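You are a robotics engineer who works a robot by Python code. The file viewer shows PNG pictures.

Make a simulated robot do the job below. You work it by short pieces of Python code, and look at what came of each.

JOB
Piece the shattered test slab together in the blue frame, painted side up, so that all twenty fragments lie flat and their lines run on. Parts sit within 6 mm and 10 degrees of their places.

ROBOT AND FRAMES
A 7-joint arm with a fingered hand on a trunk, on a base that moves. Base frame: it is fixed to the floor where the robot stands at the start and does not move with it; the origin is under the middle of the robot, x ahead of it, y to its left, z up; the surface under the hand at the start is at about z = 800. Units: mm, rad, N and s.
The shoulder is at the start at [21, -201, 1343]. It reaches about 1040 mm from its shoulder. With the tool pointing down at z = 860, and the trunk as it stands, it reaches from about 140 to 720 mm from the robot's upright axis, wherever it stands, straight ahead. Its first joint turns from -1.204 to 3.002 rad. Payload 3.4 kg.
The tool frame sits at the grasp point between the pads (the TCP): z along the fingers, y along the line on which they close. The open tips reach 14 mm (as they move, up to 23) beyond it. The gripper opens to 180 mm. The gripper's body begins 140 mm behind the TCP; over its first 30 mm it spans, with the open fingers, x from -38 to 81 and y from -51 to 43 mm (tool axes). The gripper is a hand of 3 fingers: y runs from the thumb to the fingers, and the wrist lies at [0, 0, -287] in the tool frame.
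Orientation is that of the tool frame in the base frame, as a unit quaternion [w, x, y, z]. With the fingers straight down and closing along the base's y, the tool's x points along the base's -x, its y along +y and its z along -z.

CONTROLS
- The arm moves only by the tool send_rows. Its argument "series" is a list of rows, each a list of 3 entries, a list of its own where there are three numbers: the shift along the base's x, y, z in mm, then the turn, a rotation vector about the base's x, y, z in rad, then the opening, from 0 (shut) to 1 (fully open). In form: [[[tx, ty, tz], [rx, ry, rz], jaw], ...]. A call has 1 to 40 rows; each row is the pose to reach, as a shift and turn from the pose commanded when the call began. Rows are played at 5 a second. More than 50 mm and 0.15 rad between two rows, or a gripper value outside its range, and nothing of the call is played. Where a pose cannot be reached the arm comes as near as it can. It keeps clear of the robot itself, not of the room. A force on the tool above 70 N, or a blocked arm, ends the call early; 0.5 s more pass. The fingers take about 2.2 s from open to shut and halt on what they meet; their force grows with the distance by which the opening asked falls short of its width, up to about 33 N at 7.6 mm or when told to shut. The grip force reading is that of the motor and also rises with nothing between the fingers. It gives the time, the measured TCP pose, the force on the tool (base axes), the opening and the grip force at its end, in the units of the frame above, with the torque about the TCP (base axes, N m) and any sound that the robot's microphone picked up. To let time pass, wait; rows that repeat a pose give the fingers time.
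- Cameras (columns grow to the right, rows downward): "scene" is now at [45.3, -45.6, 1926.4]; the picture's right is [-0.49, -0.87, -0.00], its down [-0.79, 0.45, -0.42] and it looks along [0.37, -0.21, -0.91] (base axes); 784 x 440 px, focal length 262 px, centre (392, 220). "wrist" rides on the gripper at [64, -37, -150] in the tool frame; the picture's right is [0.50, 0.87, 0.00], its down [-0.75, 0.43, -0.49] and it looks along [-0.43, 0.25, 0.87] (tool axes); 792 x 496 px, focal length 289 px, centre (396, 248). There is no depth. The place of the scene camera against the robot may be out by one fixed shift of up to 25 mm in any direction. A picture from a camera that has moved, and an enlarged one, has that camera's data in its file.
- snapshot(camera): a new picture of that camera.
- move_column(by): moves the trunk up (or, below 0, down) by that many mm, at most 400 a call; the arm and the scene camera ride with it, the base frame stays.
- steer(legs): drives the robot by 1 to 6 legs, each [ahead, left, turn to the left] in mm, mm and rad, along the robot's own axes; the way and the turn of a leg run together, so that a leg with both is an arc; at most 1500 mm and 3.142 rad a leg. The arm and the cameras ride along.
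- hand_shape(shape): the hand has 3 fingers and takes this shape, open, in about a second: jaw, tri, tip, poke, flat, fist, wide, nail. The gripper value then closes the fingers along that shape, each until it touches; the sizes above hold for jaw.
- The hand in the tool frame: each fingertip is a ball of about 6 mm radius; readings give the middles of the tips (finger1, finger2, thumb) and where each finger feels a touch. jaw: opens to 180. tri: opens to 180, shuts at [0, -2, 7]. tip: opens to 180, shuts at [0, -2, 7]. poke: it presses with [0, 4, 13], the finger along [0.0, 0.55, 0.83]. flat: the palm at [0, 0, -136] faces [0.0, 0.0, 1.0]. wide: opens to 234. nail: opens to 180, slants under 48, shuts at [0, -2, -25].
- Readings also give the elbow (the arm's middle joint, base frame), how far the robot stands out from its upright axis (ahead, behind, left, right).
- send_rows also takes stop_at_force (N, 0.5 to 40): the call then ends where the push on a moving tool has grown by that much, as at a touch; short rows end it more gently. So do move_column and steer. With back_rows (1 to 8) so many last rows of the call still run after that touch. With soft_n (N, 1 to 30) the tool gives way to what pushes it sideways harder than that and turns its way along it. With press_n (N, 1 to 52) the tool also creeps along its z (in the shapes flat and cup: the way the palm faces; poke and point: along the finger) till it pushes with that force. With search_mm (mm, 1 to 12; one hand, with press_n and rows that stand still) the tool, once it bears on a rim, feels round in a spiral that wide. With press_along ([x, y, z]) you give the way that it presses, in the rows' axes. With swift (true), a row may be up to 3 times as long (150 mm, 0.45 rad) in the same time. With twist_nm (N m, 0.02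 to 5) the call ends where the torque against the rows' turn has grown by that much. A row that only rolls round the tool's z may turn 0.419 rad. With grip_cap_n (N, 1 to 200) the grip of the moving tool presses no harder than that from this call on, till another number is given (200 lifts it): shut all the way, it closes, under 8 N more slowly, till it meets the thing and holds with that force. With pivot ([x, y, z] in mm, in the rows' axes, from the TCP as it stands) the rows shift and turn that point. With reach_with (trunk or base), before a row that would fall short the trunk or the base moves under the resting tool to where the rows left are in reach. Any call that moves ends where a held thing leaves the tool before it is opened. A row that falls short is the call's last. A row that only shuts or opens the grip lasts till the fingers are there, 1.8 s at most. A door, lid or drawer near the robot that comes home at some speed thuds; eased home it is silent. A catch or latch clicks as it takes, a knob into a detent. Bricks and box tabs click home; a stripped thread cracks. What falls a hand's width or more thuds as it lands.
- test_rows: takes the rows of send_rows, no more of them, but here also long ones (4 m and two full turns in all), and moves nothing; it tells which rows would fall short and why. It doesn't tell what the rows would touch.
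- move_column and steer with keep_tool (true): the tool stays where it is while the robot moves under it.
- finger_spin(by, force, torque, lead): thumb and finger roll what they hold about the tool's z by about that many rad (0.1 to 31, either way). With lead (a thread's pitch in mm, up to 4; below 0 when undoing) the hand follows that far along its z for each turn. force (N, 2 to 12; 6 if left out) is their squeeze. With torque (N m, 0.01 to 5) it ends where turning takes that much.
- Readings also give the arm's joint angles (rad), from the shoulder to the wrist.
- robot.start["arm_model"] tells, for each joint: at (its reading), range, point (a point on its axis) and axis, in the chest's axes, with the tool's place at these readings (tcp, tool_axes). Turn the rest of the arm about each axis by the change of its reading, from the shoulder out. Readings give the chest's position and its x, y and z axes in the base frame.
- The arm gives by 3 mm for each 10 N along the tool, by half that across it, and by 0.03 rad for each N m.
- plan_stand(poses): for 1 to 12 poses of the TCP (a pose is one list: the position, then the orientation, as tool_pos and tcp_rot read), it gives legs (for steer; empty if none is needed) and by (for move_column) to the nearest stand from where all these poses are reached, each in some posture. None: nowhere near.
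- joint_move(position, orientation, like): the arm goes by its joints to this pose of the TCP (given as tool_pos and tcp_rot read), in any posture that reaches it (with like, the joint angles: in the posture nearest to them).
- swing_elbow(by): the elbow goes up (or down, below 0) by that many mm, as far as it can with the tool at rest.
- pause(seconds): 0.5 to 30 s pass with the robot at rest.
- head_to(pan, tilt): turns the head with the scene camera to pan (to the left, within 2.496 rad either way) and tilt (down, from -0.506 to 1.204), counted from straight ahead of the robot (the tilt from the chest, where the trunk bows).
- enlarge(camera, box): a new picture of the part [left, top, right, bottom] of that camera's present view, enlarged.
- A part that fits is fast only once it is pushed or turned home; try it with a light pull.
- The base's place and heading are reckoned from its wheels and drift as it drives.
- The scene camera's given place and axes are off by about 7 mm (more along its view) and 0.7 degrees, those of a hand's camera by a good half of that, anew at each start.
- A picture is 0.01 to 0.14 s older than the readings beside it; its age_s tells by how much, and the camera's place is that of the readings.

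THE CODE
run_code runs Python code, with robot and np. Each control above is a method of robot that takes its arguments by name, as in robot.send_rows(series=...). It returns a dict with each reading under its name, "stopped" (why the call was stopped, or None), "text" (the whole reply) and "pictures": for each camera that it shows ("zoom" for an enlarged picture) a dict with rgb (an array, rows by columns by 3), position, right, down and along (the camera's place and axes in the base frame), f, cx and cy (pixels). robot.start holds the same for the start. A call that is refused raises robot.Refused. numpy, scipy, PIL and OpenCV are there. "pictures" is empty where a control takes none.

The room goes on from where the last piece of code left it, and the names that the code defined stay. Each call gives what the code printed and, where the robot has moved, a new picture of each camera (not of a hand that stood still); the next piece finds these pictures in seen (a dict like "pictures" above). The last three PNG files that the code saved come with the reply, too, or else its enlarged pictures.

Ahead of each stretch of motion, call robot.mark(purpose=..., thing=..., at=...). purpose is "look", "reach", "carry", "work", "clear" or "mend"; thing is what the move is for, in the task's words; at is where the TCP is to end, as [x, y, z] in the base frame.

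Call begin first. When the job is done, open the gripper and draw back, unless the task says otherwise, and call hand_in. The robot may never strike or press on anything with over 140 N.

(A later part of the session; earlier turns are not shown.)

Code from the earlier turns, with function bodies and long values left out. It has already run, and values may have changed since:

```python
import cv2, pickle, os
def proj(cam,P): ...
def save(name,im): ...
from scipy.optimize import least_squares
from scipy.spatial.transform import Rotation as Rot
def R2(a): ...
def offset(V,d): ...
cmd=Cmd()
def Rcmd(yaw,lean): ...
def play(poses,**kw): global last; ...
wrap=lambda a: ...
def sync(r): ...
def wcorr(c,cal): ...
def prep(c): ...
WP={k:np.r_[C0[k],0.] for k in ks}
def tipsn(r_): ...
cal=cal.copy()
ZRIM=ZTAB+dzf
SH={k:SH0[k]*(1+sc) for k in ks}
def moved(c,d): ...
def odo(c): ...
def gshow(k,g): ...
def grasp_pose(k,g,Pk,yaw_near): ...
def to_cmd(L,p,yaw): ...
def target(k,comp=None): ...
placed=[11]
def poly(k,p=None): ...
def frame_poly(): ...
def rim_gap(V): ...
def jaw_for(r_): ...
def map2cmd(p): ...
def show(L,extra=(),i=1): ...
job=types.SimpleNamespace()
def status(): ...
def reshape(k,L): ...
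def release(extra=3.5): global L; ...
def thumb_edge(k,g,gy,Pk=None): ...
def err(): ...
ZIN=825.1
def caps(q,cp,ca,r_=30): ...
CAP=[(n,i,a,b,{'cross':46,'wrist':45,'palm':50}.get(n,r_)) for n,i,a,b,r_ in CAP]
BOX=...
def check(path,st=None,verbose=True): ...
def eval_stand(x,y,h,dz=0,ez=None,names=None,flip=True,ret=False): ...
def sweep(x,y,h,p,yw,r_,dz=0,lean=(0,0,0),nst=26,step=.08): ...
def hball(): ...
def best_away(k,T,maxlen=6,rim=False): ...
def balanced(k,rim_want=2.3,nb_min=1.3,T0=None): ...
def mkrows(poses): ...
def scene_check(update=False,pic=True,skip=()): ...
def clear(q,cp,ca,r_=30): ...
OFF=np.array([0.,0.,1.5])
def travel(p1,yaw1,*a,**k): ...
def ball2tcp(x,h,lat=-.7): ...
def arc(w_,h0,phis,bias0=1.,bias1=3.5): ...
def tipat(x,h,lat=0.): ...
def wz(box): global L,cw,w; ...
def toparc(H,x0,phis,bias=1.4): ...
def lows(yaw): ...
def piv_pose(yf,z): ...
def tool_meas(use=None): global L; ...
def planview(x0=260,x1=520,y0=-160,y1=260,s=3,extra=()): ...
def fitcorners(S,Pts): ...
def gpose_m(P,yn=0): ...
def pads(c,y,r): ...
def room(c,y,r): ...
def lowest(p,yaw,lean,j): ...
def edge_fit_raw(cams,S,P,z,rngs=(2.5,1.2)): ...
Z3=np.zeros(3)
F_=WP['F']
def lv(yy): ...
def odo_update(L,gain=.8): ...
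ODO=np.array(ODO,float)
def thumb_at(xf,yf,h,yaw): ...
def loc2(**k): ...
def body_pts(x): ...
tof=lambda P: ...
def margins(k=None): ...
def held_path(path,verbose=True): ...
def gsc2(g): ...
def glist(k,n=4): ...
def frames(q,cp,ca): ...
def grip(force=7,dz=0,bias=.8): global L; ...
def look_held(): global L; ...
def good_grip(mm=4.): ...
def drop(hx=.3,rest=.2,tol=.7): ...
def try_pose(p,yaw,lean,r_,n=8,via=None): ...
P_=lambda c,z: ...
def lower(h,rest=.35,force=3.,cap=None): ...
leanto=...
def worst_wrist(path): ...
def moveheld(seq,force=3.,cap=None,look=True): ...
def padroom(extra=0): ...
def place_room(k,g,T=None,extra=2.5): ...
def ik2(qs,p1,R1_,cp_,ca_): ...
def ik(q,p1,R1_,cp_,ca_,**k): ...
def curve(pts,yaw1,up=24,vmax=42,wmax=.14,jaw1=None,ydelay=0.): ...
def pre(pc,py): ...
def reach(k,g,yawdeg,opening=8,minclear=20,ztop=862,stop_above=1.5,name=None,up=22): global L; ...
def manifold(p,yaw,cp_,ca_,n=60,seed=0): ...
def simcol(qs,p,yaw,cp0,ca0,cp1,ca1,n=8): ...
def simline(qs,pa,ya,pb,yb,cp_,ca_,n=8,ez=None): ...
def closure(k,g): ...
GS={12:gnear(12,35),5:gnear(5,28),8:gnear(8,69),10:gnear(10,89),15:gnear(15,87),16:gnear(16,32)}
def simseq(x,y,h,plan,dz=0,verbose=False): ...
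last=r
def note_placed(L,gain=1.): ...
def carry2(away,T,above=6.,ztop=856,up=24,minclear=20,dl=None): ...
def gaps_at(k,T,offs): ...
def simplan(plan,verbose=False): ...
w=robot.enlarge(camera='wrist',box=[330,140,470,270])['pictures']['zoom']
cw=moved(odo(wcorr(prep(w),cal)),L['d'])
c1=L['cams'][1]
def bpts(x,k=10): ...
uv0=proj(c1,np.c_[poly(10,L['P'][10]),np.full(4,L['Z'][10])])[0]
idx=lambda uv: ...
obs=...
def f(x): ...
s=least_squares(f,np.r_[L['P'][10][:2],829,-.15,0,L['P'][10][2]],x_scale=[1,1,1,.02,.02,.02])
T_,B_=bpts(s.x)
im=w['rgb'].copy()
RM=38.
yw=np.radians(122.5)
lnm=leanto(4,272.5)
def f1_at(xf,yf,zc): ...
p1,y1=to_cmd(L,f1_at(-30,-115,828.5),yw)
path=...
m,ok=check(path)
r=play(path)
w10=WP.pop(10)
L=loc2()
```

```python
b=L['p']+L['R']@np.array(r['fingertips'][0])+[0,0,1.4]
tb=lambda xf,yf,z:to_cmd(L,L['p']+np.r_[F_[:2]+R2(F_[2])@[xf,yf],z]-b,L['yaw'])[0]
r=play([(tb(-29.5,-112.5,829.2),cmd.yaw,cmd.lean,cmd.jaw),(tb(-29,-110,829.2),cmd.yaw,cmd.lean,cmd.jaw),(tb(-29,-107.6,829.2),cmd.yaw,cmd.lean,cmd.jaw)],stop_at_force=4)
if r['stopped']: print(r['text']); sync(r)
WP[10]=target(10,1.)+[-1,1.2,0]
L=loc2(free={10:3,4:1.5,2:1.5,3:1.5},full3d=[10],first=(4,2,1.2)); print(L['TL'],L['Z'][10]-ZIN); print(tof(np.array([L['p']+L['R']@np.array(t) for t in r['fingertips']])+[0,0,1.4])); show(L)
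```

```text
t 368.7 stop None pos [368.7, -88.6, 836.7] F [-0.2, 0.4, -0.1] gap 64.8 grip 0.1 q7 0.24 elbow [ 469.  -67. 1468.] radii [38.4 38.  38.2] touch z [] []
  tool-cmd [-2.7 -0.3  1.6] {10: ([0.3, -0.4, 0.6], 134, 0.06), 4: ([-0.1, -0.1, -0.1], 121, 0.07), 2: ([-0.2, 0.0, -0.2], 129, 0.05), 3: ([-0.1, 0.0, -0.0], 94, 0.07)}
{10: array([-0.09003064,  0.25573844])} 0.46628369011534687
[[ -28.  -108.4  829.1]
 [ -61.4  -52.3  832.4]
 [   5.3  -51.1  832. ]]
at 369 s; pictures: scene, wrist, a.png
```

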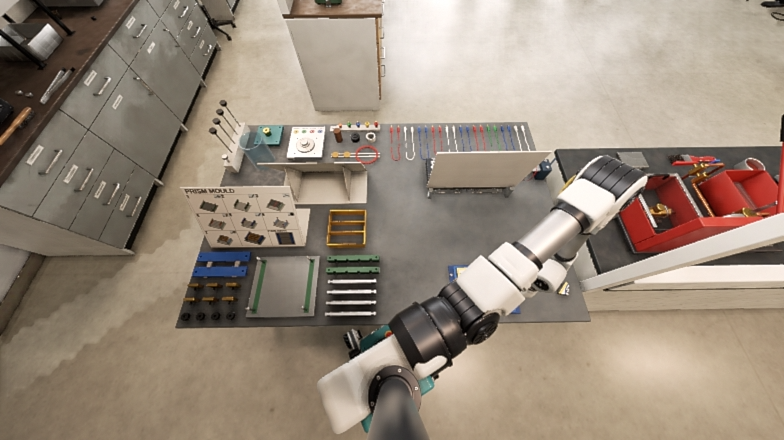

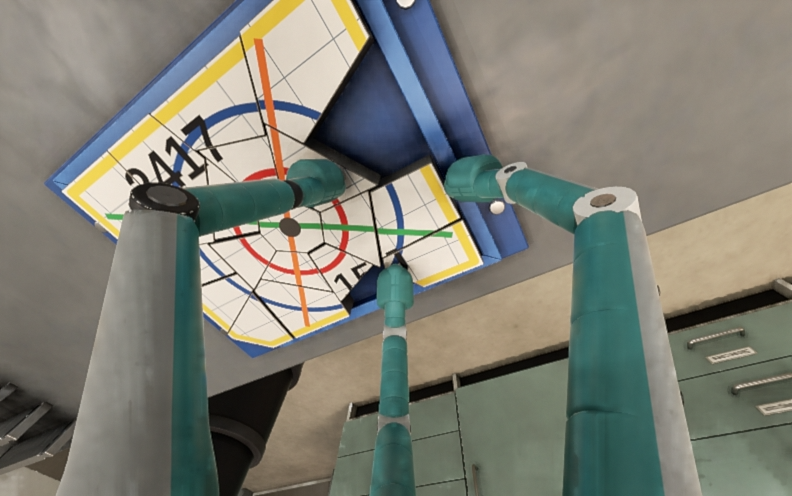

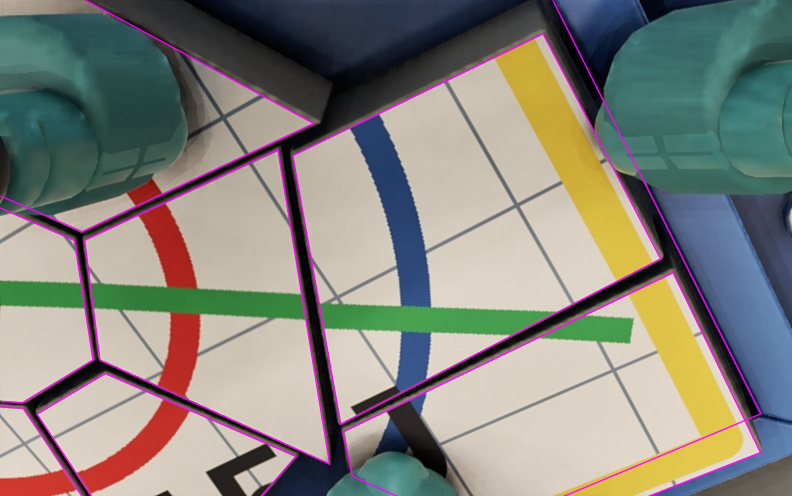

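```python
note_placed(L); status(); odo_update(L)
g=GS[15]; gshow(15,g); gp,gy=grasp_pose(15,g,WP[15],np.radians(177))
c_,h_,R_=BOX['post']; W=np.r_[gp[:2],1109]; print('worst-case bracket to post',np.linalg.norm(np.maximum(np.abs((W-c_)@R_)-h_,0))-112)
reach(15,g,177,up=14); assert not last['stopped']; print(last['joint angles'])
reshape(15,L); grip(9,bias=0); print(last['fingertips'])
```

```text
{11: ([0.7, 0.2], 0.3), 13: ([-0.2, -0.7], -1.0), 7: ([0.1, -0.9], 0.9), 19: ([-0.3, -0.4], 0.3), 17: ([0.9, -0.7], 0.3), 6: ([0.3, 0.2], 0.6), 14: ([0.6, -1.8], 0.3), 1: ([1.4, -1.0], -0.3), 4: ([1.0, 0.7], -0.7), 3: ([0.4, 0.0], -0.9), 2: ([-1.2, 0.4], -1.0), 20: ([0.5, 0.2], 0.3), 9: ([-0.5, 0.2], -0.4), 18: ([0.4, -0.5], -0.3), 12: ([0.6, -1.3], -0.3), 5: ([1.2, -0.8], 0.2), 8: ([0.6, -1.4], 0.7), 10: ([-0.7, 0.8], 0.6)}
15 (3, 2, 0) th 87 r 28.6 mg [29.   7.9 18.9] dev [ -4.  14. -14.] c [-1.  -0.4] score 15
worst-case bracket to post 28.73085163527253
pick yaw 178 f1,f2,thumb on [0, 2, 3] room [77.9 21.3 87.9]
check 14 rows {'table': (46, 'm150')} q7 0.25..0.39 ikerr 0.2 | every row is in reach
t 372.5 stop None pos [483.0, -311.4, 824.2] F [0.0, -0.6, 0.1] gap 64.3 grip 0.0 q7 0.23 elbow [ 487.  -74. 1393.] radii [38.4 38.7 38.2] touch z [] []
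  tool-cmd [-6.8  0.3  2.5] {15: ([-0.8, 0.1, -0.3], 178, 0.05)}
  seen [2, 15, 16, 'F', 10] [-1.4  2.   0.4]
to grip [ 1.01 -1.71 -2.45] 0.1 deg
[-0.768, 1.869, -1.103, 1.272, -2.552, -0.595, 0.234]
reshape 15 [[-0.08, 0.0], [0.09, 0.01], [0.03, -0.17], [-0.07, 0.06]]
t 374.3 stop None pos [484.6, -310.8, 819.7] F [-1.1, 0.1, -0.3] gap 42.1 grip 8.9 q7 0.24 elbow [ 486.  -74. 1392.] radii [25.5 28.  25.6] touch z [7.6, 7.0, 7.2] []
  tool-cmd [-6.4  0.3  2.2] {15: ([-0.6, -0.4, -0.3], 151, 0.07)}
held [-0.01  0.1   1.51] depth 5.7
contacts (edge, margin, off face) [(0, 22.0, 0.8), (2, 9.9, 1.7), (3, 28.9, 1.1)]
[[22.3, 12.4, 7.2], [-24.0, 14.4, 7.1], [-0.2, -25.6, 6.6]]
at 374 s; pictures: scene, wrist, a.png
```

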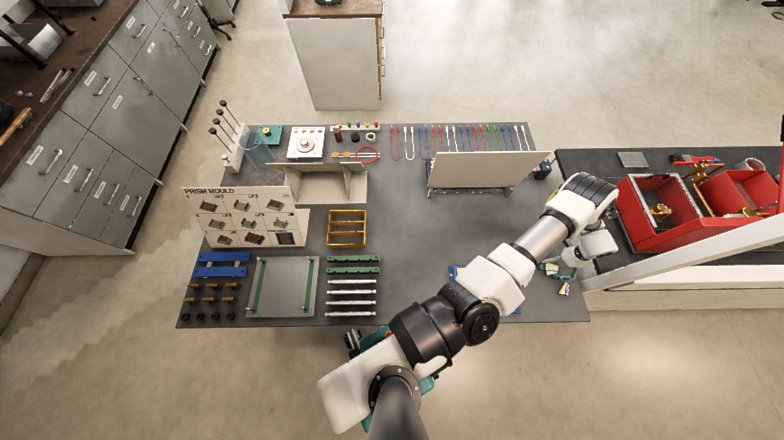

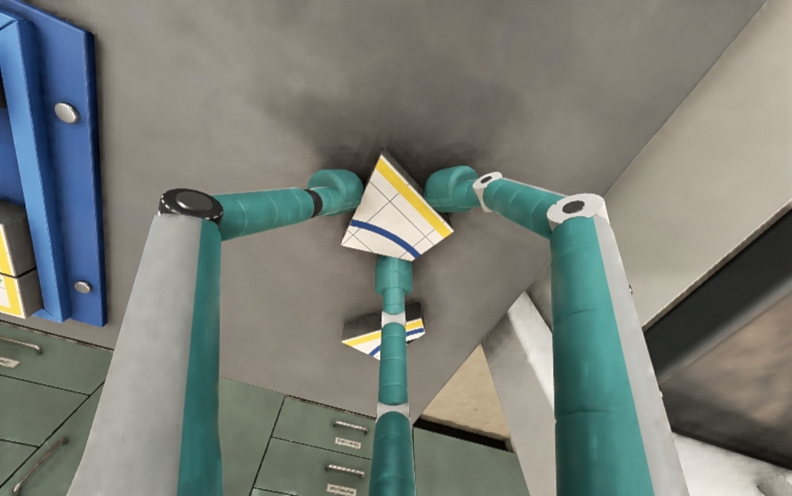

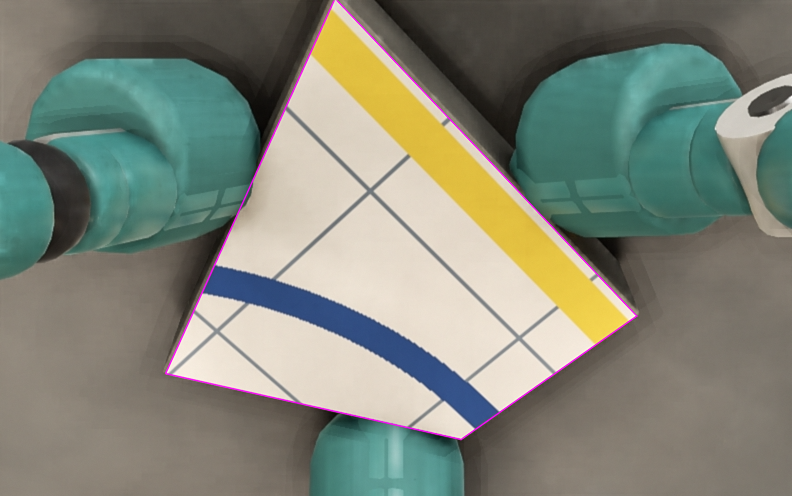

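```python
assert good_grip()
T=balanced(15,rim_want=2.5,nb_min=1.1); aw=best_away(15,T,maxlen=8); gaps_at(15,T,((0,0),aw))
carry2(aw,T,above=6.,ztop=854)
```

```text
balanced [ 0.36  0.93 -0.07] {3: 1.0, 20: 1.36, 10: 2.61} rim [2.28]
away [ 0.8 -8. ] [3.6 2.5 1.9]
(0, 0) {3: 1.0, 20: 1.36, 10: 2.61} rim [2.28]
[ 0.83622771 -7.95617516] {20: 3.72, 10: 3.57} rim [-5.71]
check 12 rows {'table': (51, 'm270')} q7 0.23..0.70 ikerr 0.2 | every row is in reach
t 378.0 stop None pos [417.1, -104.7, 851.3] F [0.3, 0.2, -0.7] gap 42.4 grip 9.0 q7 0.68 elbow [ 505.  -24. 1482.] radii [25.2 28.  25. ] touch z [7.1, 7.5, 6.2] []
  off target [-0.09 -8.4 ] -0.26 deg above seat 24.5 gaps(paint) {3: 8.2, 20: 4.43, 10: 3.2} rim [-6.26] ball over neighbours 13.1
  seen {2: 150, 3: 75, 4: 60, 5: 157, 6: 154, 7: 112, 8: 150, 9: 84, 11: 112, 12: 69, 13: 111, 14: 136, 17: 116, 18: 105, 19: 61, 20: 120, 'F': 102, 1: 119, 10: 82, 15: 119} d [-1.1  0.7  1. ] tilt [-1.1 -0.5]
[-0.604, 2.122, -1.201, 1.957, -1.831, -0.293, 0.677]
contacts (edge, margin, off face) [(0, 22.2, 0.4), (2, 10.8, 1.0), (3, 28.4, 1.6)]
[ 2.  11.4 11.4]
at 378 s; pictures: scene, wrist, a.png
```

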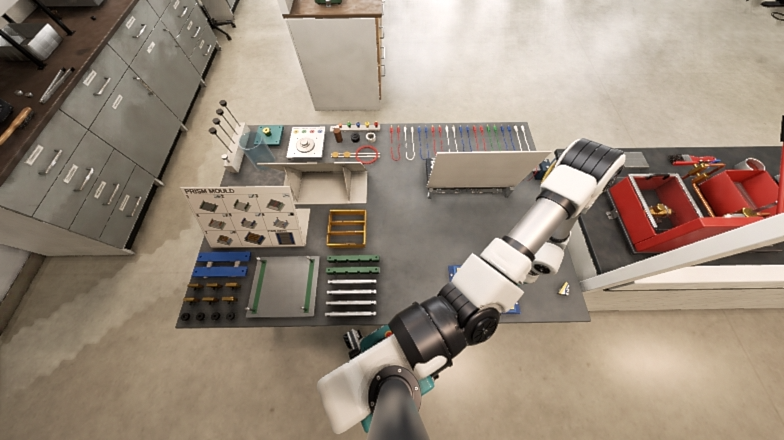

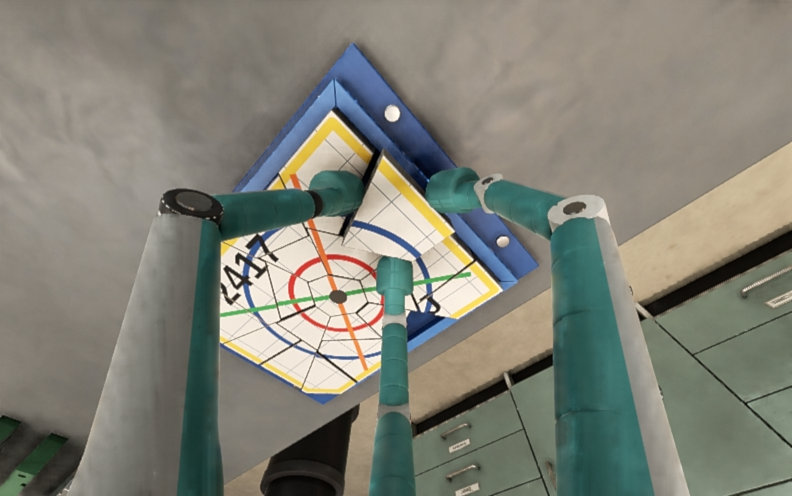

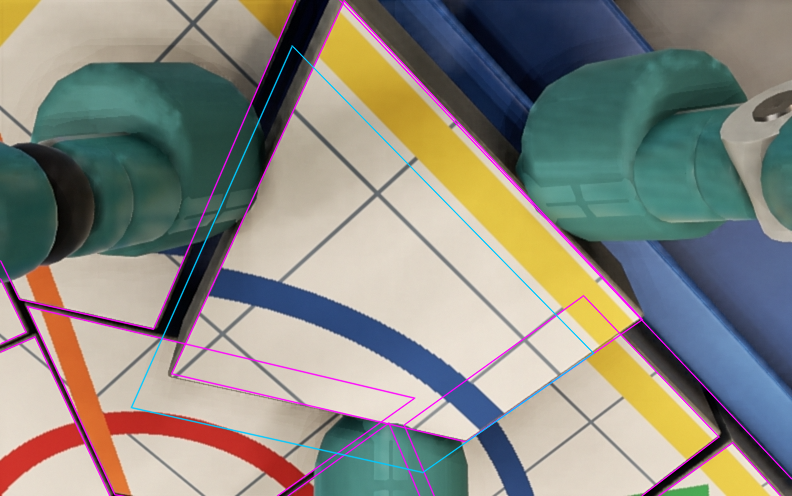

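```python
odo_update(L); h=max(hball()); a_=job.away
moveheld([(a_,23),(a_,19.5),(a_,15.5),(a_*.9,h+1.3),(a_*.5,h+1.),(a_*.08,h+.9)],cap=4); margins()
```

```text
t 379.8 stop None pos [417.9, -97.9, 838.8] F [0.2, -0.9, 0.6] gap 43.9 grip 4.0 q7 0.63 elbow [ 495.  -37. 1473.] radii [26.5 28.  26.8] touch z [5.9, 8.0, 6.8] []
  off target [ 0.84 -1.61] 0.26 deg above seat 10.9 gaps(paint) {4: 9.1, 3: 2.88, 20: 1.05, 10: 4.1} rim [0.51] ball over neighbours -0.6
  seen {2: 132, 3: 70, 4: 71, 5: 157, 6: 154, 7: 99, 8: 140, 9: 87, 11: 115, 12: 63, 13: 111, 14: 125, 17: 113, 18: 104, 19: 59, 20: 108, 'F': 106, 1: 119, 10: 93, 15: 142} d [-0.9  1.7 -0.4] tilt [-0.3 -0.9]
contacts (edge, margin, off face) [(0, 21.1, -0.1), (2, 8.8, 1.7), (3, 28.0, 0.1)]
at 380 s; pictures: scene, wrist, a.png
```

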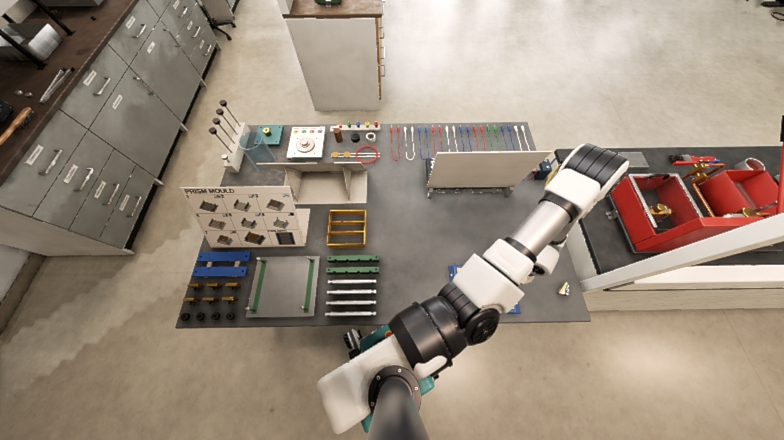

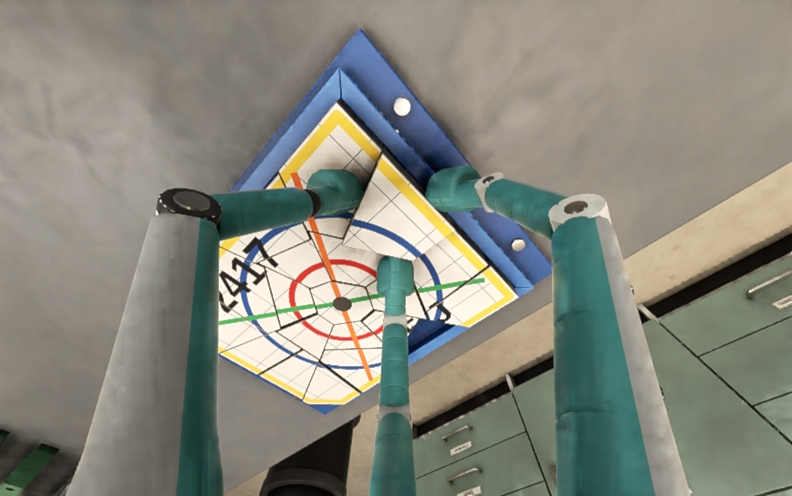

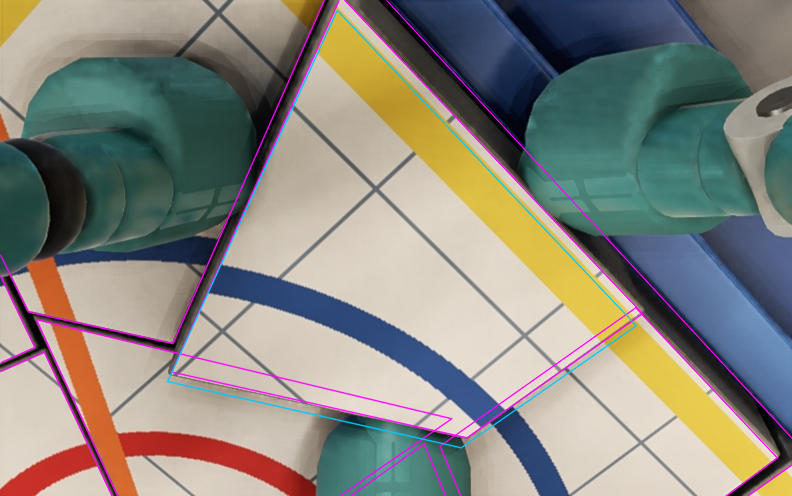

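```python
moveheld([((.2,-.5),h+.3),((-.1,.3),h+.3)],cap=3.2)
rg=rim_gap(poly(15,L['P'][15]))
if not last['stopped'] and rg.min()>2.05 and err()[0]<1.3: release(extra=2.2); status()
```

```text
t 381.5 stop None pos [415.5, -95.3, 837.8] F [0.7, 0.4, -1.4] gap 43.5 grip 3.0 q7 0.59 elbow [ 493.  -40. 1476.] radii [26.5 28.3 28.8] touch z [6.9, 6.9, 11.0] []
  off target [-0.39  1.23] -0.30 deg above seat 11.1 gaps(paint) {4: 6.16, 3: 0.54, 20: 0.93, 10: 2.61} rim [3.36] ball over neighbours -0.1
  seen {2: 143, 3: 68, 4: 71, 5: 157, 6: 158, 7: 118, 8: 144, 9: 87, 11: 118, 12: 64, 13: 110, 14: 121, 17: 109, 18: 102, 19: 60, 20: 113, 'F': 108, 1: 119, 10: 99, 15: 139} d [-0.8  1.9  1. ] tilt [-0.  -0.1]
t 382.5 stop None pos [415.3, -95.3, 837.6] F [-0.2, 0.2, 0.5] gap 51.2 grip 0.0 q7 0.60 elbow [ 495.  -40. 1471.] radii [31.9 32.  31.8] touch z [] []
  on release moved [-0.08 -0.45  0.21] tilt [-0.6  0.2]
  off target [-0.47  0.79] -0.08 deg above seat 0.0 gaps(paint) {4: 6.55, 3: 1.56, 20: 1.45, 10: 2.42} rim [3.04] ball over neighbours -0.2
{11: ([0.3, 0.4], -0.4), 13: ([-0.1, -0.2], -0.5), 7: ([0.3, -0.7], 0.6), 19: ([-0.2, -0.6], 0.4), 17: ([0.7, -0.8], 0.3), 6: ([0.3, -0.2], 0.6), 14: ([0.5, -2.0], 0.6), 1: ([1.2, -0.7], -0.1), 4: ([0.4, 0.7], -0.0), 3: ([-0.5, 1.1], -0.5), 2: ([-1.0, 0.3], -1.5), 20: ([0.4, 0.4], 0.3), 9: ([-0.8, 0.2], -0.2), 18: ([0.0, -0.6], -0.3), 12: ([0.4, -1.3], -0.3), 5: ([1.1, -1.1], -0.2), 8: ([0.6, -1.7], 0.5), 10: ([-1.0, 0.8], 0.4), 15: ([-0.1, 1.7], -0.2)}
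at 382 s; pictures: scene, wrist, a.png
```

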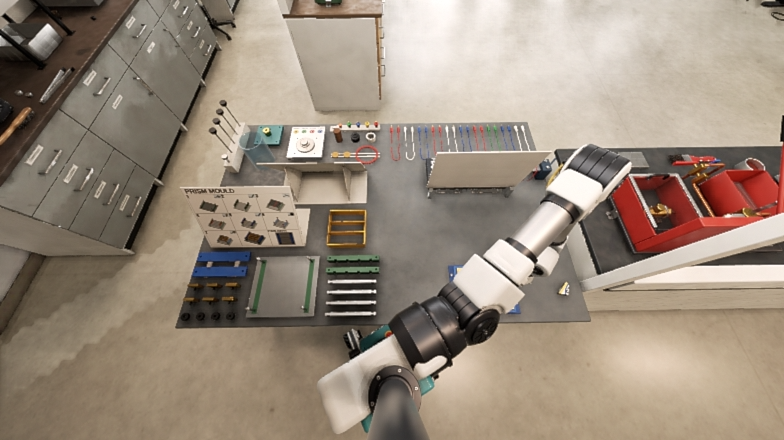

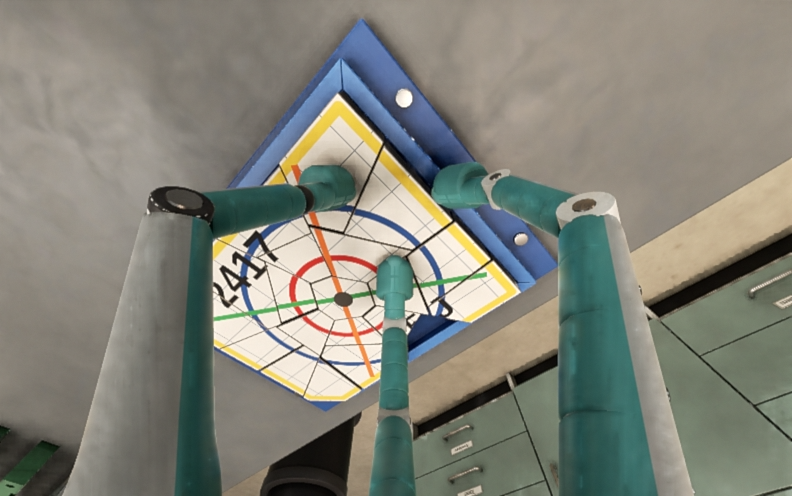

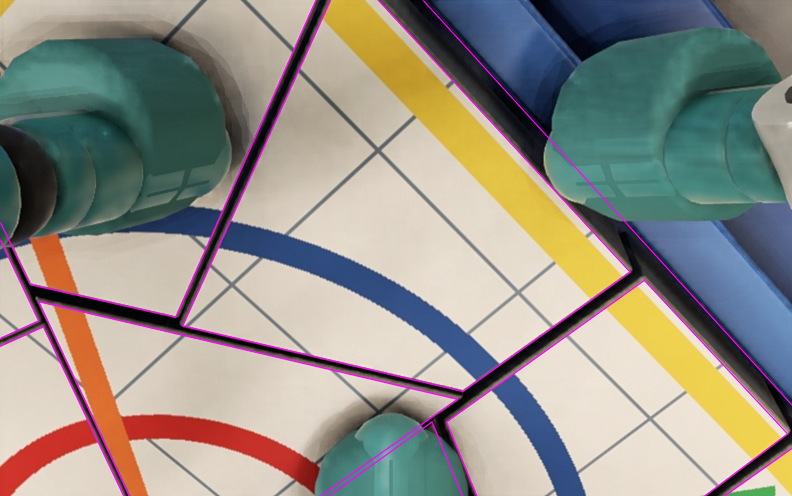

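```python
print(cmd.p,np.degrees(cmd.yaw),cmd.lean,cmd.jaw,ODO,OFF)
for pl in ([(16,122,134)],[(16,2,134)],[(16,242,-226)],[(16,122,-226)]):
    simplan(pl)
print(WP[16],target(16))
s=robot.snapshot(camera='scene'); save('sc.png',s['pictures']['scene']['rgb'] if 'pictures' in s else s['rgb'])
```

```text
[416.29361129 -95.79824561 837.79084159] 109.37844068300736 [0. 0. 0.] 0.293426417557043 [-2.98342909 -1.49619486 -0.00693558] [0.  0.  1.5]
16 122 e0 q5 -2.3 q6 -0.7 q7 0.9 30pos/f30 | > 256 e0 q5 -1.1 q6 -0.4 q7 -2.9 69pos/f30 turn 147
16 2 e0 q5 -2.2 q6 -0.8 q7 3.0 30pos/f270 | > 136 e0 q5 -1.2 q6 -0.5 q7 -0.6 69pos/f270 turn 242
16 242 e0 q5 -2.5 q6 -0.6 q7 -1.1 30pos/f150 | > 16 e0 q5 -1.1 q6 -0.4 q7 1.4  turn 358
16 122 e0 q5 -2.3 q6 -0.7 q7 0.9 30pos/f30 | > -103 e0 q5 -1.2 q6 -0.5 q7 3.6 48pos/cam turn 238
[ 394.05772691 -349.20729306    0.        ] [319.12499082 -48.07238581   2.34442529]
at 382 s; pictures: sc.png
```

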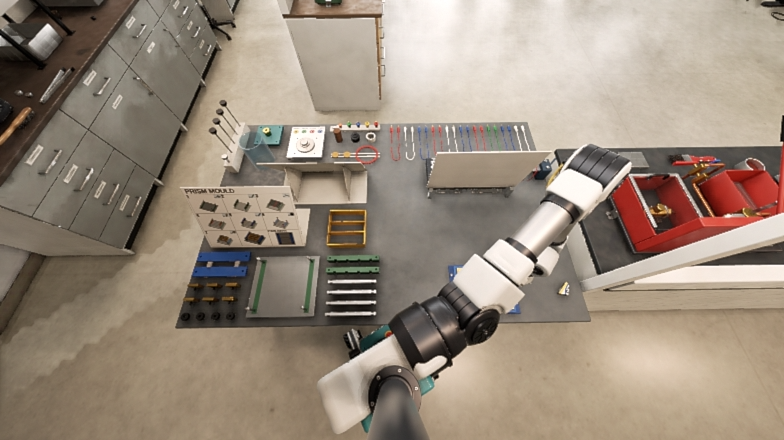

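```python
print([(j['range']) for j in robot.start['arm_model']['joints']] if 'joints' in robot.start['arm_model'] else robot.start['arm_model'])
def links(q,cp,ca,r_,box='post'):
    R=Rot.from_euler('z',ODO[2]).as_matrix(); o=np.array([385,-25,0]); cp=R@(np.array(cp)-o)+o+[ODO[0],ODO[1],0]; ca=np.array(ca)@R.T
    C=caps(q,cp,ca,r_); f=np.linspace(0,1,12)[:,None]; c,h,Rb=BOX[box]
    return sorted((round(float(np.linalg.norm(np.maximum(np.abs((A+f*(B-A)-c)@Rb)-h,0),axis=1).min()-rr)),n) for n,A,B,rr in C)[:6]
cp_,ca_=np.array(last['chest position']),np.array(last['chest axes'])
for yd in (122,2,242):
    g=GS[16]; gp,gy=grasp_pose(16,g,WP[16],np.radians(yd)); pc=map2cmd(gp+[0,0,1.5]); gy-=ODO[2]
    path=travel(pc+[0,0,26],gy,jaw_for(g['r']+8),Z3,ztop=862,up=14); p,y,ln,j=path[-1]; path+=[(pc,y,ln,j)]
    q=np.array(last['joint angles'])
    for p,y,ln,j in path: q,er,el=ik(q,p,Rcmd(y,ln).as_matrix(),cp_,ca_)
    print(yd,len(path),np.round(q,2),np.round(el),links(q,cp_,ca_,g['r']+8),thumb_edge(16,g,gy))
    print(robot.test_rows(series=mkrows(path))['text'][:400])
```

```text
{'at': [1.076, 0.79081, -0.98908, 1.82108, -1.86768, 1.85092, 2.45655], 'range': [[-1.15192, 2.96706], [-0.40143, 2.56563], [-2.56563, 2.56563], [0.03491, 2.51327], [-2.86234, 2.86234], [-2.00713, 2.00713], [-3.00197, 3.00197]], 'point': [[16.3, -120.3, 1.1], [16.3, -195.2, 1.4], [87.8, -277.4, -36.6], [279.9, -450.4, -118.8], [374.2, -383.0, -96.0], [469.0, -160.8, -30.1], [469.5, -161.2, -85.1]], 'axis': [[0.0, -1.0, 0.0043], [-0.4724, -0.0038, -0.8814], [0.6198, -0.7124, -0.3291], [0.0504, -0.3824, 0.9226], [0.6052, 0.7465, 0.2764], [-0.7744, 0.6325, -0.0127], [0.0099, -0.008, -0.9999]], 'slides': [False, False, False, False, False, False, False], 'tcp': [471.8, -163.1, -317.2], 'tool_axes':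 [[-1.0, -0.0001, -0.0099], [-0.0001, 1.0, -0.008], [0.0099, -0.008, -0.9999]]}
122 10 [-0.8   1.76 -1.28  1.19 -2.3  -0.72  0.91] [ 458. -102. 1363.] [(30, 'f30'), (30, 'm30'), (41, 'cam'), (51, 'cross'), (56, 'palm'), (59, 'fore2')] [1, 2, 3]
every row is in reach
fingertips at the last pose, as now bent (base frame): [[394.0, -377.0, 815.0], [364.0, -330.0, 816.0], [420.0, -329.0, 816.0]]
2 19 [-1.11  1.77 -1.07  1.18 -2.16 -0.78  2.95] [ 471.  -92. 1349.] [(30, 'f270'), (30, 'm270'), (47, 'cross'), (55, 'fore2'), (56, 'palm'), (61, 'wrist')] [2, 3, 1]
every row is in reach
fingertips at the last pose, as now bent (base frame): [[365.0, -331.0, 815.0], [420.0, -328.0, 816.0], [394.0, -378.0, 816.0]]
242 23 [-0.18  1.77 -1.7   1.24 -2.58 -0.61 -1.04] [ 431. -118. 1385.] [(30, 'f150'), (30, 'm150'), (56, 'palm'), (60, 'cross'), (61, 'wrist'), (68, 'fore2')] [3, 1, 2]
every row is in reach
fingertips at the last pose, as now bent (base frame): [[420.0, -329.0, 815.0], [394.0, -378.0, 816.0], [365.0, -331.0, 816.0]]
at 382 s; pictures: scene, wrist
```

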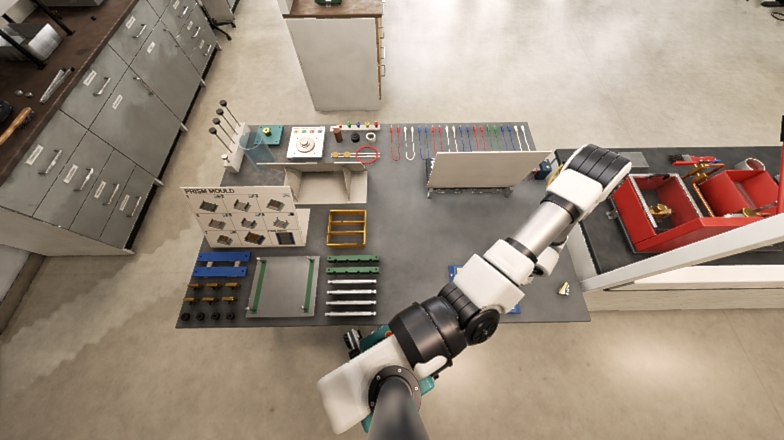

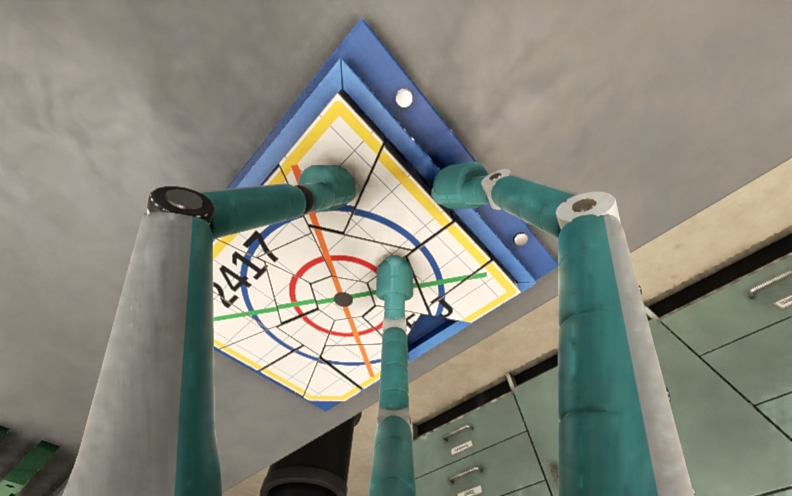

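```python
g=GS[16]; gp,gy=grasp_pose(16,g,WP[16],np.radians(122)); pc=map2cmd(gp+[0,0,1.5]); gy-=ODO[2]
path=travel(pc+[0,0,26],gy,jaw_for(g['r']+8),Z3,ztop=862,up=14); p,y,ln,j=path[-1]; path+=[(pc,y,ln,j)]
T=target(16); dl=wrap(T[2]-WP[16][2]); pp=map2cmd(np.r_[T[:2]+R2(T[2])@g['c']+[-7,0],848])
sv=(cmd.p.copy(),cmd.yaw)
cmd.p,cmd.yaw=pc.copy(),gy
pathB=travel(pp,gy+dl,None,Z3,ztop=854,up=24)
cmd.p,cmd.yaw=sv
full_=path+pathB
q=np.array(last['joint angles'])
for p,y,ln,j in full_:
    q,er,el=ik(q,p,Rcmd(y,ln).as_matrix(),cp_,ca_); print(np.round(p),round(np.degrees(y)),np.round(q,2),round(er,1),links(q,cp_,ca_,g['r']+8)[:3])
print(len(full_)); print(robot.test_rows(series=mkrows(full_))['text'][:600])
print(CAP)
```

```text
[416. -96. 842.] 109 [-0.59  2.09 -1.17  1.95 -1.81 -0.25  0.65] 0.0 [(271, 'cross'), (276, 'cam'), (279, 'fore2')]
[416. -96. 852.] 109 [-0.6   2.12 -1.18  1.97 -1.82 -0.26  0.67] 0.2 [(272, 'cross'), (276, 'cam'), (280, 'f30')]
[ 415. -110.  857.] 110 [-0.63  2.13 -1.19  1.94 -1.86 -0.31  0.71] 0.0 [(260, 'cross'), (262, 'cam'), (265, 'f30')]
[ 411. -155.  860.] 112 [-0.68  2.11 -1.23  1.85 -1.96 -0.42  0.76] 0.1 [(220, 'cam'), (221, 'cross'), (221, 'f30')]
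[ 407. -199.  862.] 115 [-0.72  2.07 -1.27  1.73 -2.03 -0.51  0.79] 0.0 [(177, 'f30'), (177, 'm30'), (179, 'cam')]
[ 403. -243.  861.] 117 [-0.74  2.01 -1.31  1.61 -2.09 -0.59  0.81] 0.0 [(132, 'f30'), (132, 'm30'), (137, 'cam')]
[ 398. -287.  858.] 119 [-0.77  1.93 -1.33  1.46 -2.15 -0.67  0.83] 0.0 [(88, 'f30'), (88, 'm30'), (96, 'cam')]
[ 394. -331.  853.] 122 [-0.79  1.85 -1.35  1.3  -2.21 -0.74  0.86] 0.0 [(45, 'f30'), (45, 'm30'), (55, 'cam')]
[ 393. -346.  848.] 122 [-0.79  1.81 -1.34  1.23 -2.24 -0.76  0.88] 0.0 [(30, 'f30'), (30, 'm30'), (41, 'cam')]
[ 393. -346.  822.] 122 [-0.8   1.76 -1.28  1.19 -2.3  -0.72  0.91] 0.0 [(30, 'f30'), (30, 'm30'), (41, 'cam')]
[ 393. -346.  829.] 122 [-0.8   1.77 -1.3   1.2  -2.28 -0.73  0.9 ] 0.1 [(30, 'f30'), (30, 'm30'), (41, 'cam')]
[ 393. -346.  846.] 122 [-0.8   1.8  -1.34  1.23 -2.24 -0.76  0.88] 0.0 [(30, 'f30'), (30, 'm30'), (41, 'cam')]
[ 392. -343.  847.] 124 [-0.79  1.81 -1.34  1.24 -2.23 -0.76  0.85] 0.0 [(33, 'f30'), (33, 'm30'), (46, 'cam')]
[ 390. -334.  848.] 128 [-0.78  1.83 -1.35  1.28 -2.22 -0.74  0.75] 0.2 [(42, 'f30'), (42, 'm30'), (58, 'cross')]
[ 386. -320.  849.] 134 [-0.75  1.85 -1.37  1.34 -2.19 -0.71  0.6 ] 0.0 [(57, 'f30'), (57, 'm30'), (70, 'cross')]
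[ 382. -303.  851.] 142 [-0.72  1.88 -1.39  1.41 -2.17 -0.68  0.42] 0.0 [(77, 'f30'), (77, 'm30'), (85, 'cross')]
[ 378. -285.  852.] 150 [-0.68  1.9  -1.41  1.48 -2.15 -0.64  0.25] 0.0 [(98, 'f30'), (98, 'm30'), (100, 'cross')]
[ 373. -268.  852.] 158 [-0.64  1.93 -1.43  1.54 -2.13 -0.6   0.07] 0.0 [(115, 'cross'), (120, 'f30'), (120, 'm30')]
[ 369. -251.  853.] 166 [-0.59  1.95 -1.45  1.61 -2.11 -0.56 -0.11] 0.0 [(130, 'cross'), (138, 'fore2'), (144, 'f30')]
[ 364. -234.  854.] 174 [-0.54  1.97 -1.47  1.67 -2.09 -0.52 -0.29] 0.0 [(145, 'cross'), (153, 'fore2'), (168, 'f30')]
[ 360. -217.  854.] 182 [-0.49  1.98 -1.49  1.72 -2.06 -0.48 -0.47] 0.0 [(159, 'cross'), (167, 'fore2'), (188, 'palm')]
[ 356. -199.  854.] 190 [-0.43  2.   -1.52  1.78 -2.04 -0.43 -0.65] 0.0 [(174, 'cross'), (182, 'fore2'), (206, 'palm')]
[ 351. -182.  854.] 197 [-0.36  2.01 -1.55  1.83 -2.02 -0.38 -0.84] 0.1 [(189, 'cross'), (197, 'fore2'), (224, 'palm')]
[ 347. -165.  854.] 205 [-0.28  2.02 -1.59  1.88 -1.99 -0.32 -1.03] 0.1 [(203, 'cross'), (211, 'fore2'), (239, 'f150')]
[ 342. -148.  853.] 213 [-0.18  2.03 -1.64  1.93 -1.96 -0.26 -1.24] 0.2 [(218, 'cross'), (226, 'fore2'), (250, 'f150')]
[ 338. -130.  853.] 221 [-0.06  2.04 -1.71  1.98 -1.92 -0.19 -1.45] 0.0 [(231, 'cross'), (239, 'fore2'), (258, 'fore1')]
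[ 334. -113.  852.] 229 [ 0.12  2.06 -1.81  2.02 -1.88 -0.1  -1.68] 0.0 [(245, 'cross'), (253, 'fore2'), (254, 'fore1')]
[329. -96. 851.] 237 [ 0.37  2.1  -1.94  2.07 -1.9   0.04 -1.87] 0.0 [(246, 'fore1'), (260, 'cross'), (261, 'elbow')]
[325. -79. 850.] 245 [ 0.53  2.13 -2.    2.13 -2.02  0.17 -1.93] 0.0 [(243, 'fore1'), (258, 'elbow'), (264, 'fore2')]
[321. -64. 849.] 251 [ 0.6   2.14 -2.02  2.17 -2.12  0.24 -1.95] 0.0 [(242, 'fore1'), (257, 'elbow'), (264, 'upper')]
[319. -56. 848.] 255 [ 0.64  2.14 -2.03  2.2  -2.18  0.28 -1.96] 0.0 [(242, 'fore1'), (256, 'elbow'), (263, 'upper')]
[318. -53. 846.] 257 [ 0.65  2.14 -2.03  2.21 -2.2   0.3  -1.96] 0.1 [(242, 'fore1'), (255, 'elbow'), (262, 'upper')]
32
every row is in reach
fingertips at the last pose, as now bent (base frame): [[340.0, -30.0, 840.0], [327.0, -84.0, 841.0], [287.0, -45.0, 841.0]]
[('upper', 2, array([  16.3, -195.2,    1.4]), array([ 273.7425465 , -491.12292696, -135.33135214]), 45), ('elbow', 3, array([ 279.14398514, -444.66388723, -132.63927208]), array([ 280.65601486, -456.13611277, -104.96072792]), 65), ('fore1', 3, array([ 322.75610297, -446.45483994, -119.49486639]), array([ 374.2, -383. ,  -96. ]), 52), ('fore2', 4, array([ 374.2, -383. ,  -96. ]), array([ 520.3423821 , -202.73680066,  -29.25552807]), 38), ('cross', 4, array([ 520.3423821 , -202.73680066,  -29.25552807]), array([ 469. , -160.8,  -30.1]), 46), ('wrist', 5, array([ 469. , -160.8,  -30.1]), array([ 469.5, -161.2,  -85.1]), 45), ('palm', 6, array([ 469.523, -161.26 ,  -87.223]), array([ 470.1665, -161.78  , -152.2165]), 50), ('cam', 6, array([ 429.9213, -184.584 , -127.431 ]), array([ 398.1707, -203.7872, -152.5933]), 24), ('f30', 6, array([ 431.44060683, -139.48389711, -177.77981432]), array([ 401.7714677 , -122.5069282 , -243.21339212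]), 12), ('f150', 6, array([ 509.38289317, -139.47610289, -177.00818568]), array([ 540.3355323 , -122.4930718 , -241.84160788]), 12), ('f270', 6, array([ 470.4185, -206.98  , -176.854 ]), array([ 471.0655, -242.5   , -241.5675]), 12)]
at 382 s; pictures: scene, wrist
```

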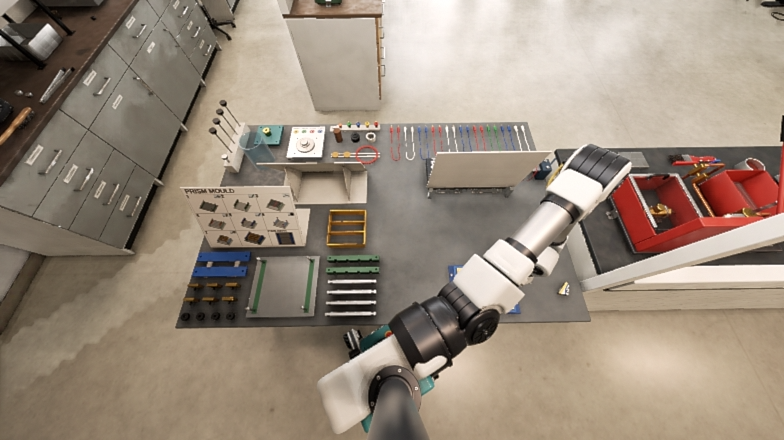

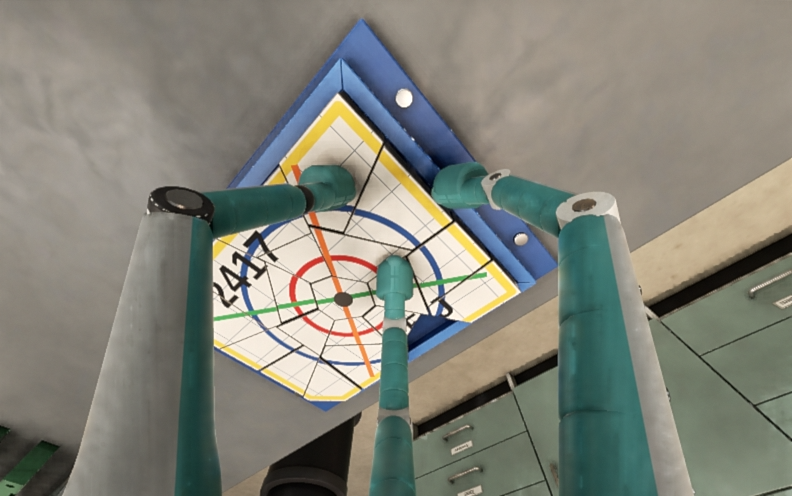

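```python
g=GS[16]; job.k=16; job.g=g; job.lean=np.zeros(3); job.name='slab fragment 16'
gp,gy=grasp_pose(16,g,WP[16],np.radians(122)); pc=map2cmd(gp+[0,0,1.5]); gy-=ODO[2]
path=travel(pc+[4,42,32],gy,jaw_for(g['r']+8),Z3,ztop=860,up=14)
m,ok=check(path); assert m>=40 and ok
robot.mark(purpose='reach',thing=job.name,at=pc.tolist()); r=play(path)
if r['stopped']: print(r['text']); sync(r)
q=np.array(last['joint angles']); cp_,ca_=np.array(last['chest position']),np.array(last['chest axes'])
print(q,links(q,cp_,ca_,g['r']+8))
for p in (pc+[0,10,22],pc):
    q,er,el=ik(q,p,Rcmd(gy,Z3).as_matrix(),cp_,ca_); print(np.round(q,2),links(q,cp_,ca_,g['r']+8))
L=loc2(free={16:5}); show(L); print(list(L['P']),np.round(L['d'][:3],1),L['P'].get(16))
```

```text
check 8 rows {'post': (71, 'f30'), 'table': (66, 'm270')} q7 0.65..0.81 ikerr 0.2 | every row is in reach
t 385.2 stop None pos [396.2, -303.3, 854.1] F [-0.2, 0.8, 0.8] gap 45.1 grip 0.0 q7 0.78 elbow [ 485.  -71. 1407.] radii [30.2 30.3 29.7] touch z [] []
[-0.763  1.906 -1.361  1.419 -2.154 -0.698  0.782] [(73, 'f30'), (73, 'm30'), (83, 'cam'), (85, 'cross'), (93, 'fore2'), (99, 'palm')]
[-0.79  1.82 -1.33  1.27 -2.23 -0.73  0.86] [(40, 'f30'), (40, 'm30'), (51, 'cam'), (57, 'cross'), (65, 'fore2'), (66, 'palm')]
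[-0.81  1.76 -1.27  1.2  -2.29 -0.71  0.91] [(30, 'f30'), (30, 'm30'), (41, 'cam'), (50, 'cross'), (56, 'palm'), (58, 'fore2')]
  tool-cmd [-6.6 -0.3  1.1] {16: ([-0.9, 0.0, 0.0], 77, 0.15)}
[2, 3, 5, 7, 8, 9, 11, 13, 15, 16, 18, 20, 'F', 1, 10] [-2.5  2.7  0.2] [ 3.93132326e+02 -3.49189878e+02  4.19962025e-04]
at 385 s; pictures: scene, wrist, a.png
```

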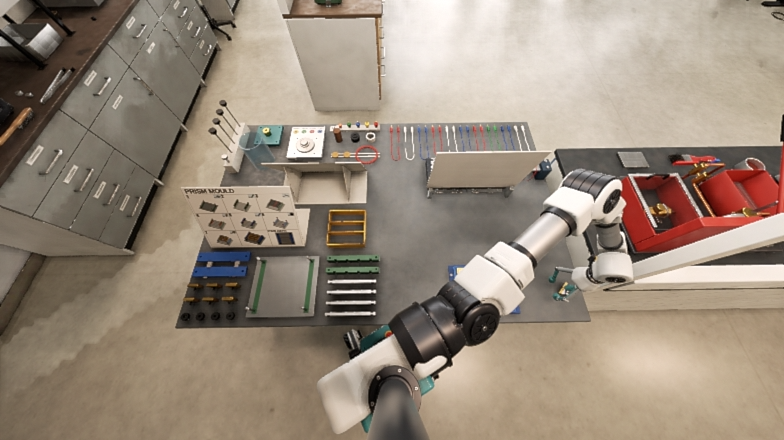

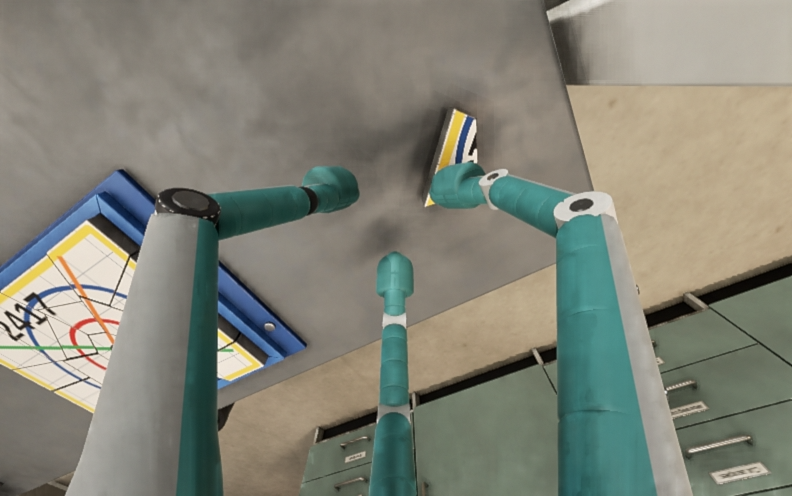

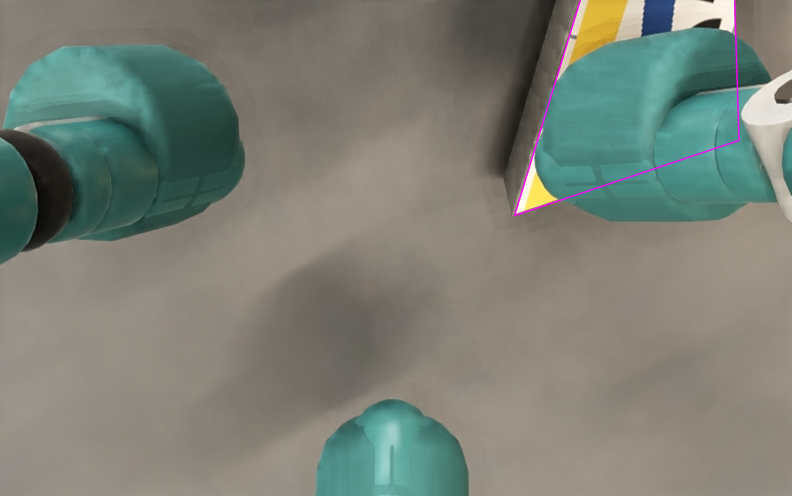

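```python
w=seen['wrist']; im=w['rgb'].copy()
c,h,Rb=BOX['post']; o=np.array([385,-25])
def m2o(P): P=np.array(P,float); return np.r_[R2(-ODO[2])@(P[:2]-o-ODO[:2])+o,P[2]]
def pj(cam,P):
    d=P-np.array(cam['position']); z=d@np.array(cam['along']); return (cam['cx']+cam['f']*(d@np.array(cam['right']))/z, cam['cy']+cam['f']*(d@np.array(cam['down']))/z), z
for sx in (-1,1):
    for sy in (1,):
        pts=[]
        for z in np.arange(700,1000,10.):
            P=c+Rb@np.array([sx*h[0],sy*h[1],0]); P[2]=z; uv,zz=pj(w,m2o(P))
            if zz>20: pts.append(uv)
        cv2.polylines(im,[np.int32(np.clip(pts,-5000,5000))],False,(255,0,255) if sx<0 else (0,255,0),1)
save('a.png',im)
z=robot.enlarge(camera='scene',box=[530,200,680,320]); zz=z['pictures']['zoom']; save('b.png',zz['rgb'])
```

```text
at 385 s; pictures: a.png, b.png
```

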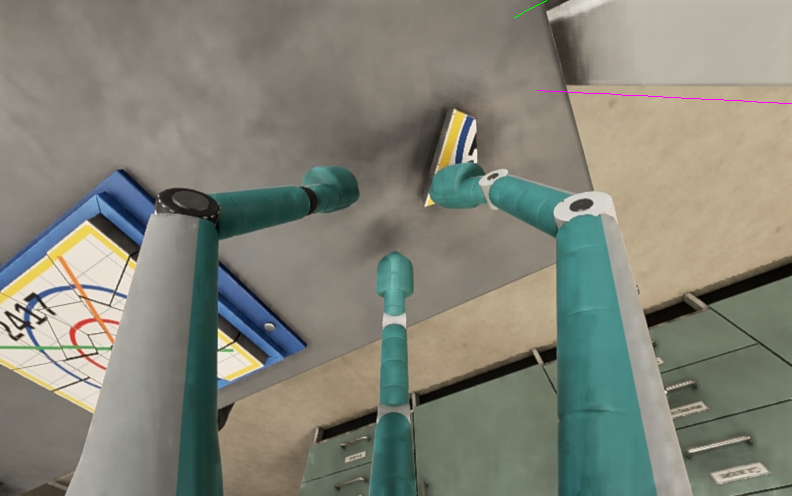

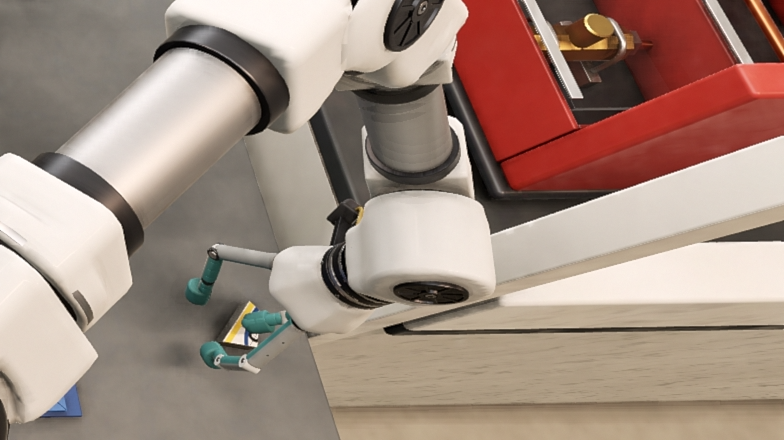

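```python
WP[16]=L['P'][16].copy()
gp,gy=grasp_pose(16,g,WP[16],L['yaw']); pc,yc=to_cmd(L,gp+[0,0,1.5],gy); print(pc,cmd.p,np.degrees(yc-cmd.yaw))
j=cmd.jaw
path=[(pc+[2.5,28,30],yc,Z3,j),(pc+[1,10,26],yc,Z3,j),(pc+[0,1,19],yc,Z3,j),(pc+[0,0,7],yc,Z3,j),(pc+[0,0,1],yc,Z3,j),(pc,yc,Z3,j)]
m,ok=check(path); assert m>=20 and ok
r=play(path,stop_at_force=6)
if r['stopped']: print(r['text']); sync(r)
L=loc2(free={16:4}); show(L); print('  seen',list(L['P']),np.round(L['d'][:3],1))
gp,gy=grasp_pose(16,g,L['P'][16],L['yaw']); print('to grip',np.round(gp-L['p'],2),'%.1f deg'%np.degrees(gy-L['yaw']))
```

```text
[ 393.74444266 -346.97860369  822.22178912] [ 396.92979629 -303.7095978   853.82046287] 0.3025331348664059
check 6 rows {'post': (28, 'f30'), 'table': (46, 'm270')} q7 0.82..0.91 ikerr 0.1 | every row is in reach
t 388.5 stop None pos [393.9, -346.9, 822.4] F [-0.2, -0.1, -0.1] gap 45.1 grip 0.1 q7 0.88 elbow [ 462.  -96. 1365.] radii [30.2 30.3 29.7] touch z [] []
  tool-cmd [-5.4  0.8  2.1] {16: ([0.1, -0.1, 0.1], 133, 0.1)}
  seen [3, 4, 6, 7, 8, 11, 14, 15, 16, 17, 19, 20, 'F'] [-1.1  2.   1.9]
to grip [-1.45 -1.09 -2.54] -0.1 deg
at 388 s; pictures: scene, wrist, a.png
```

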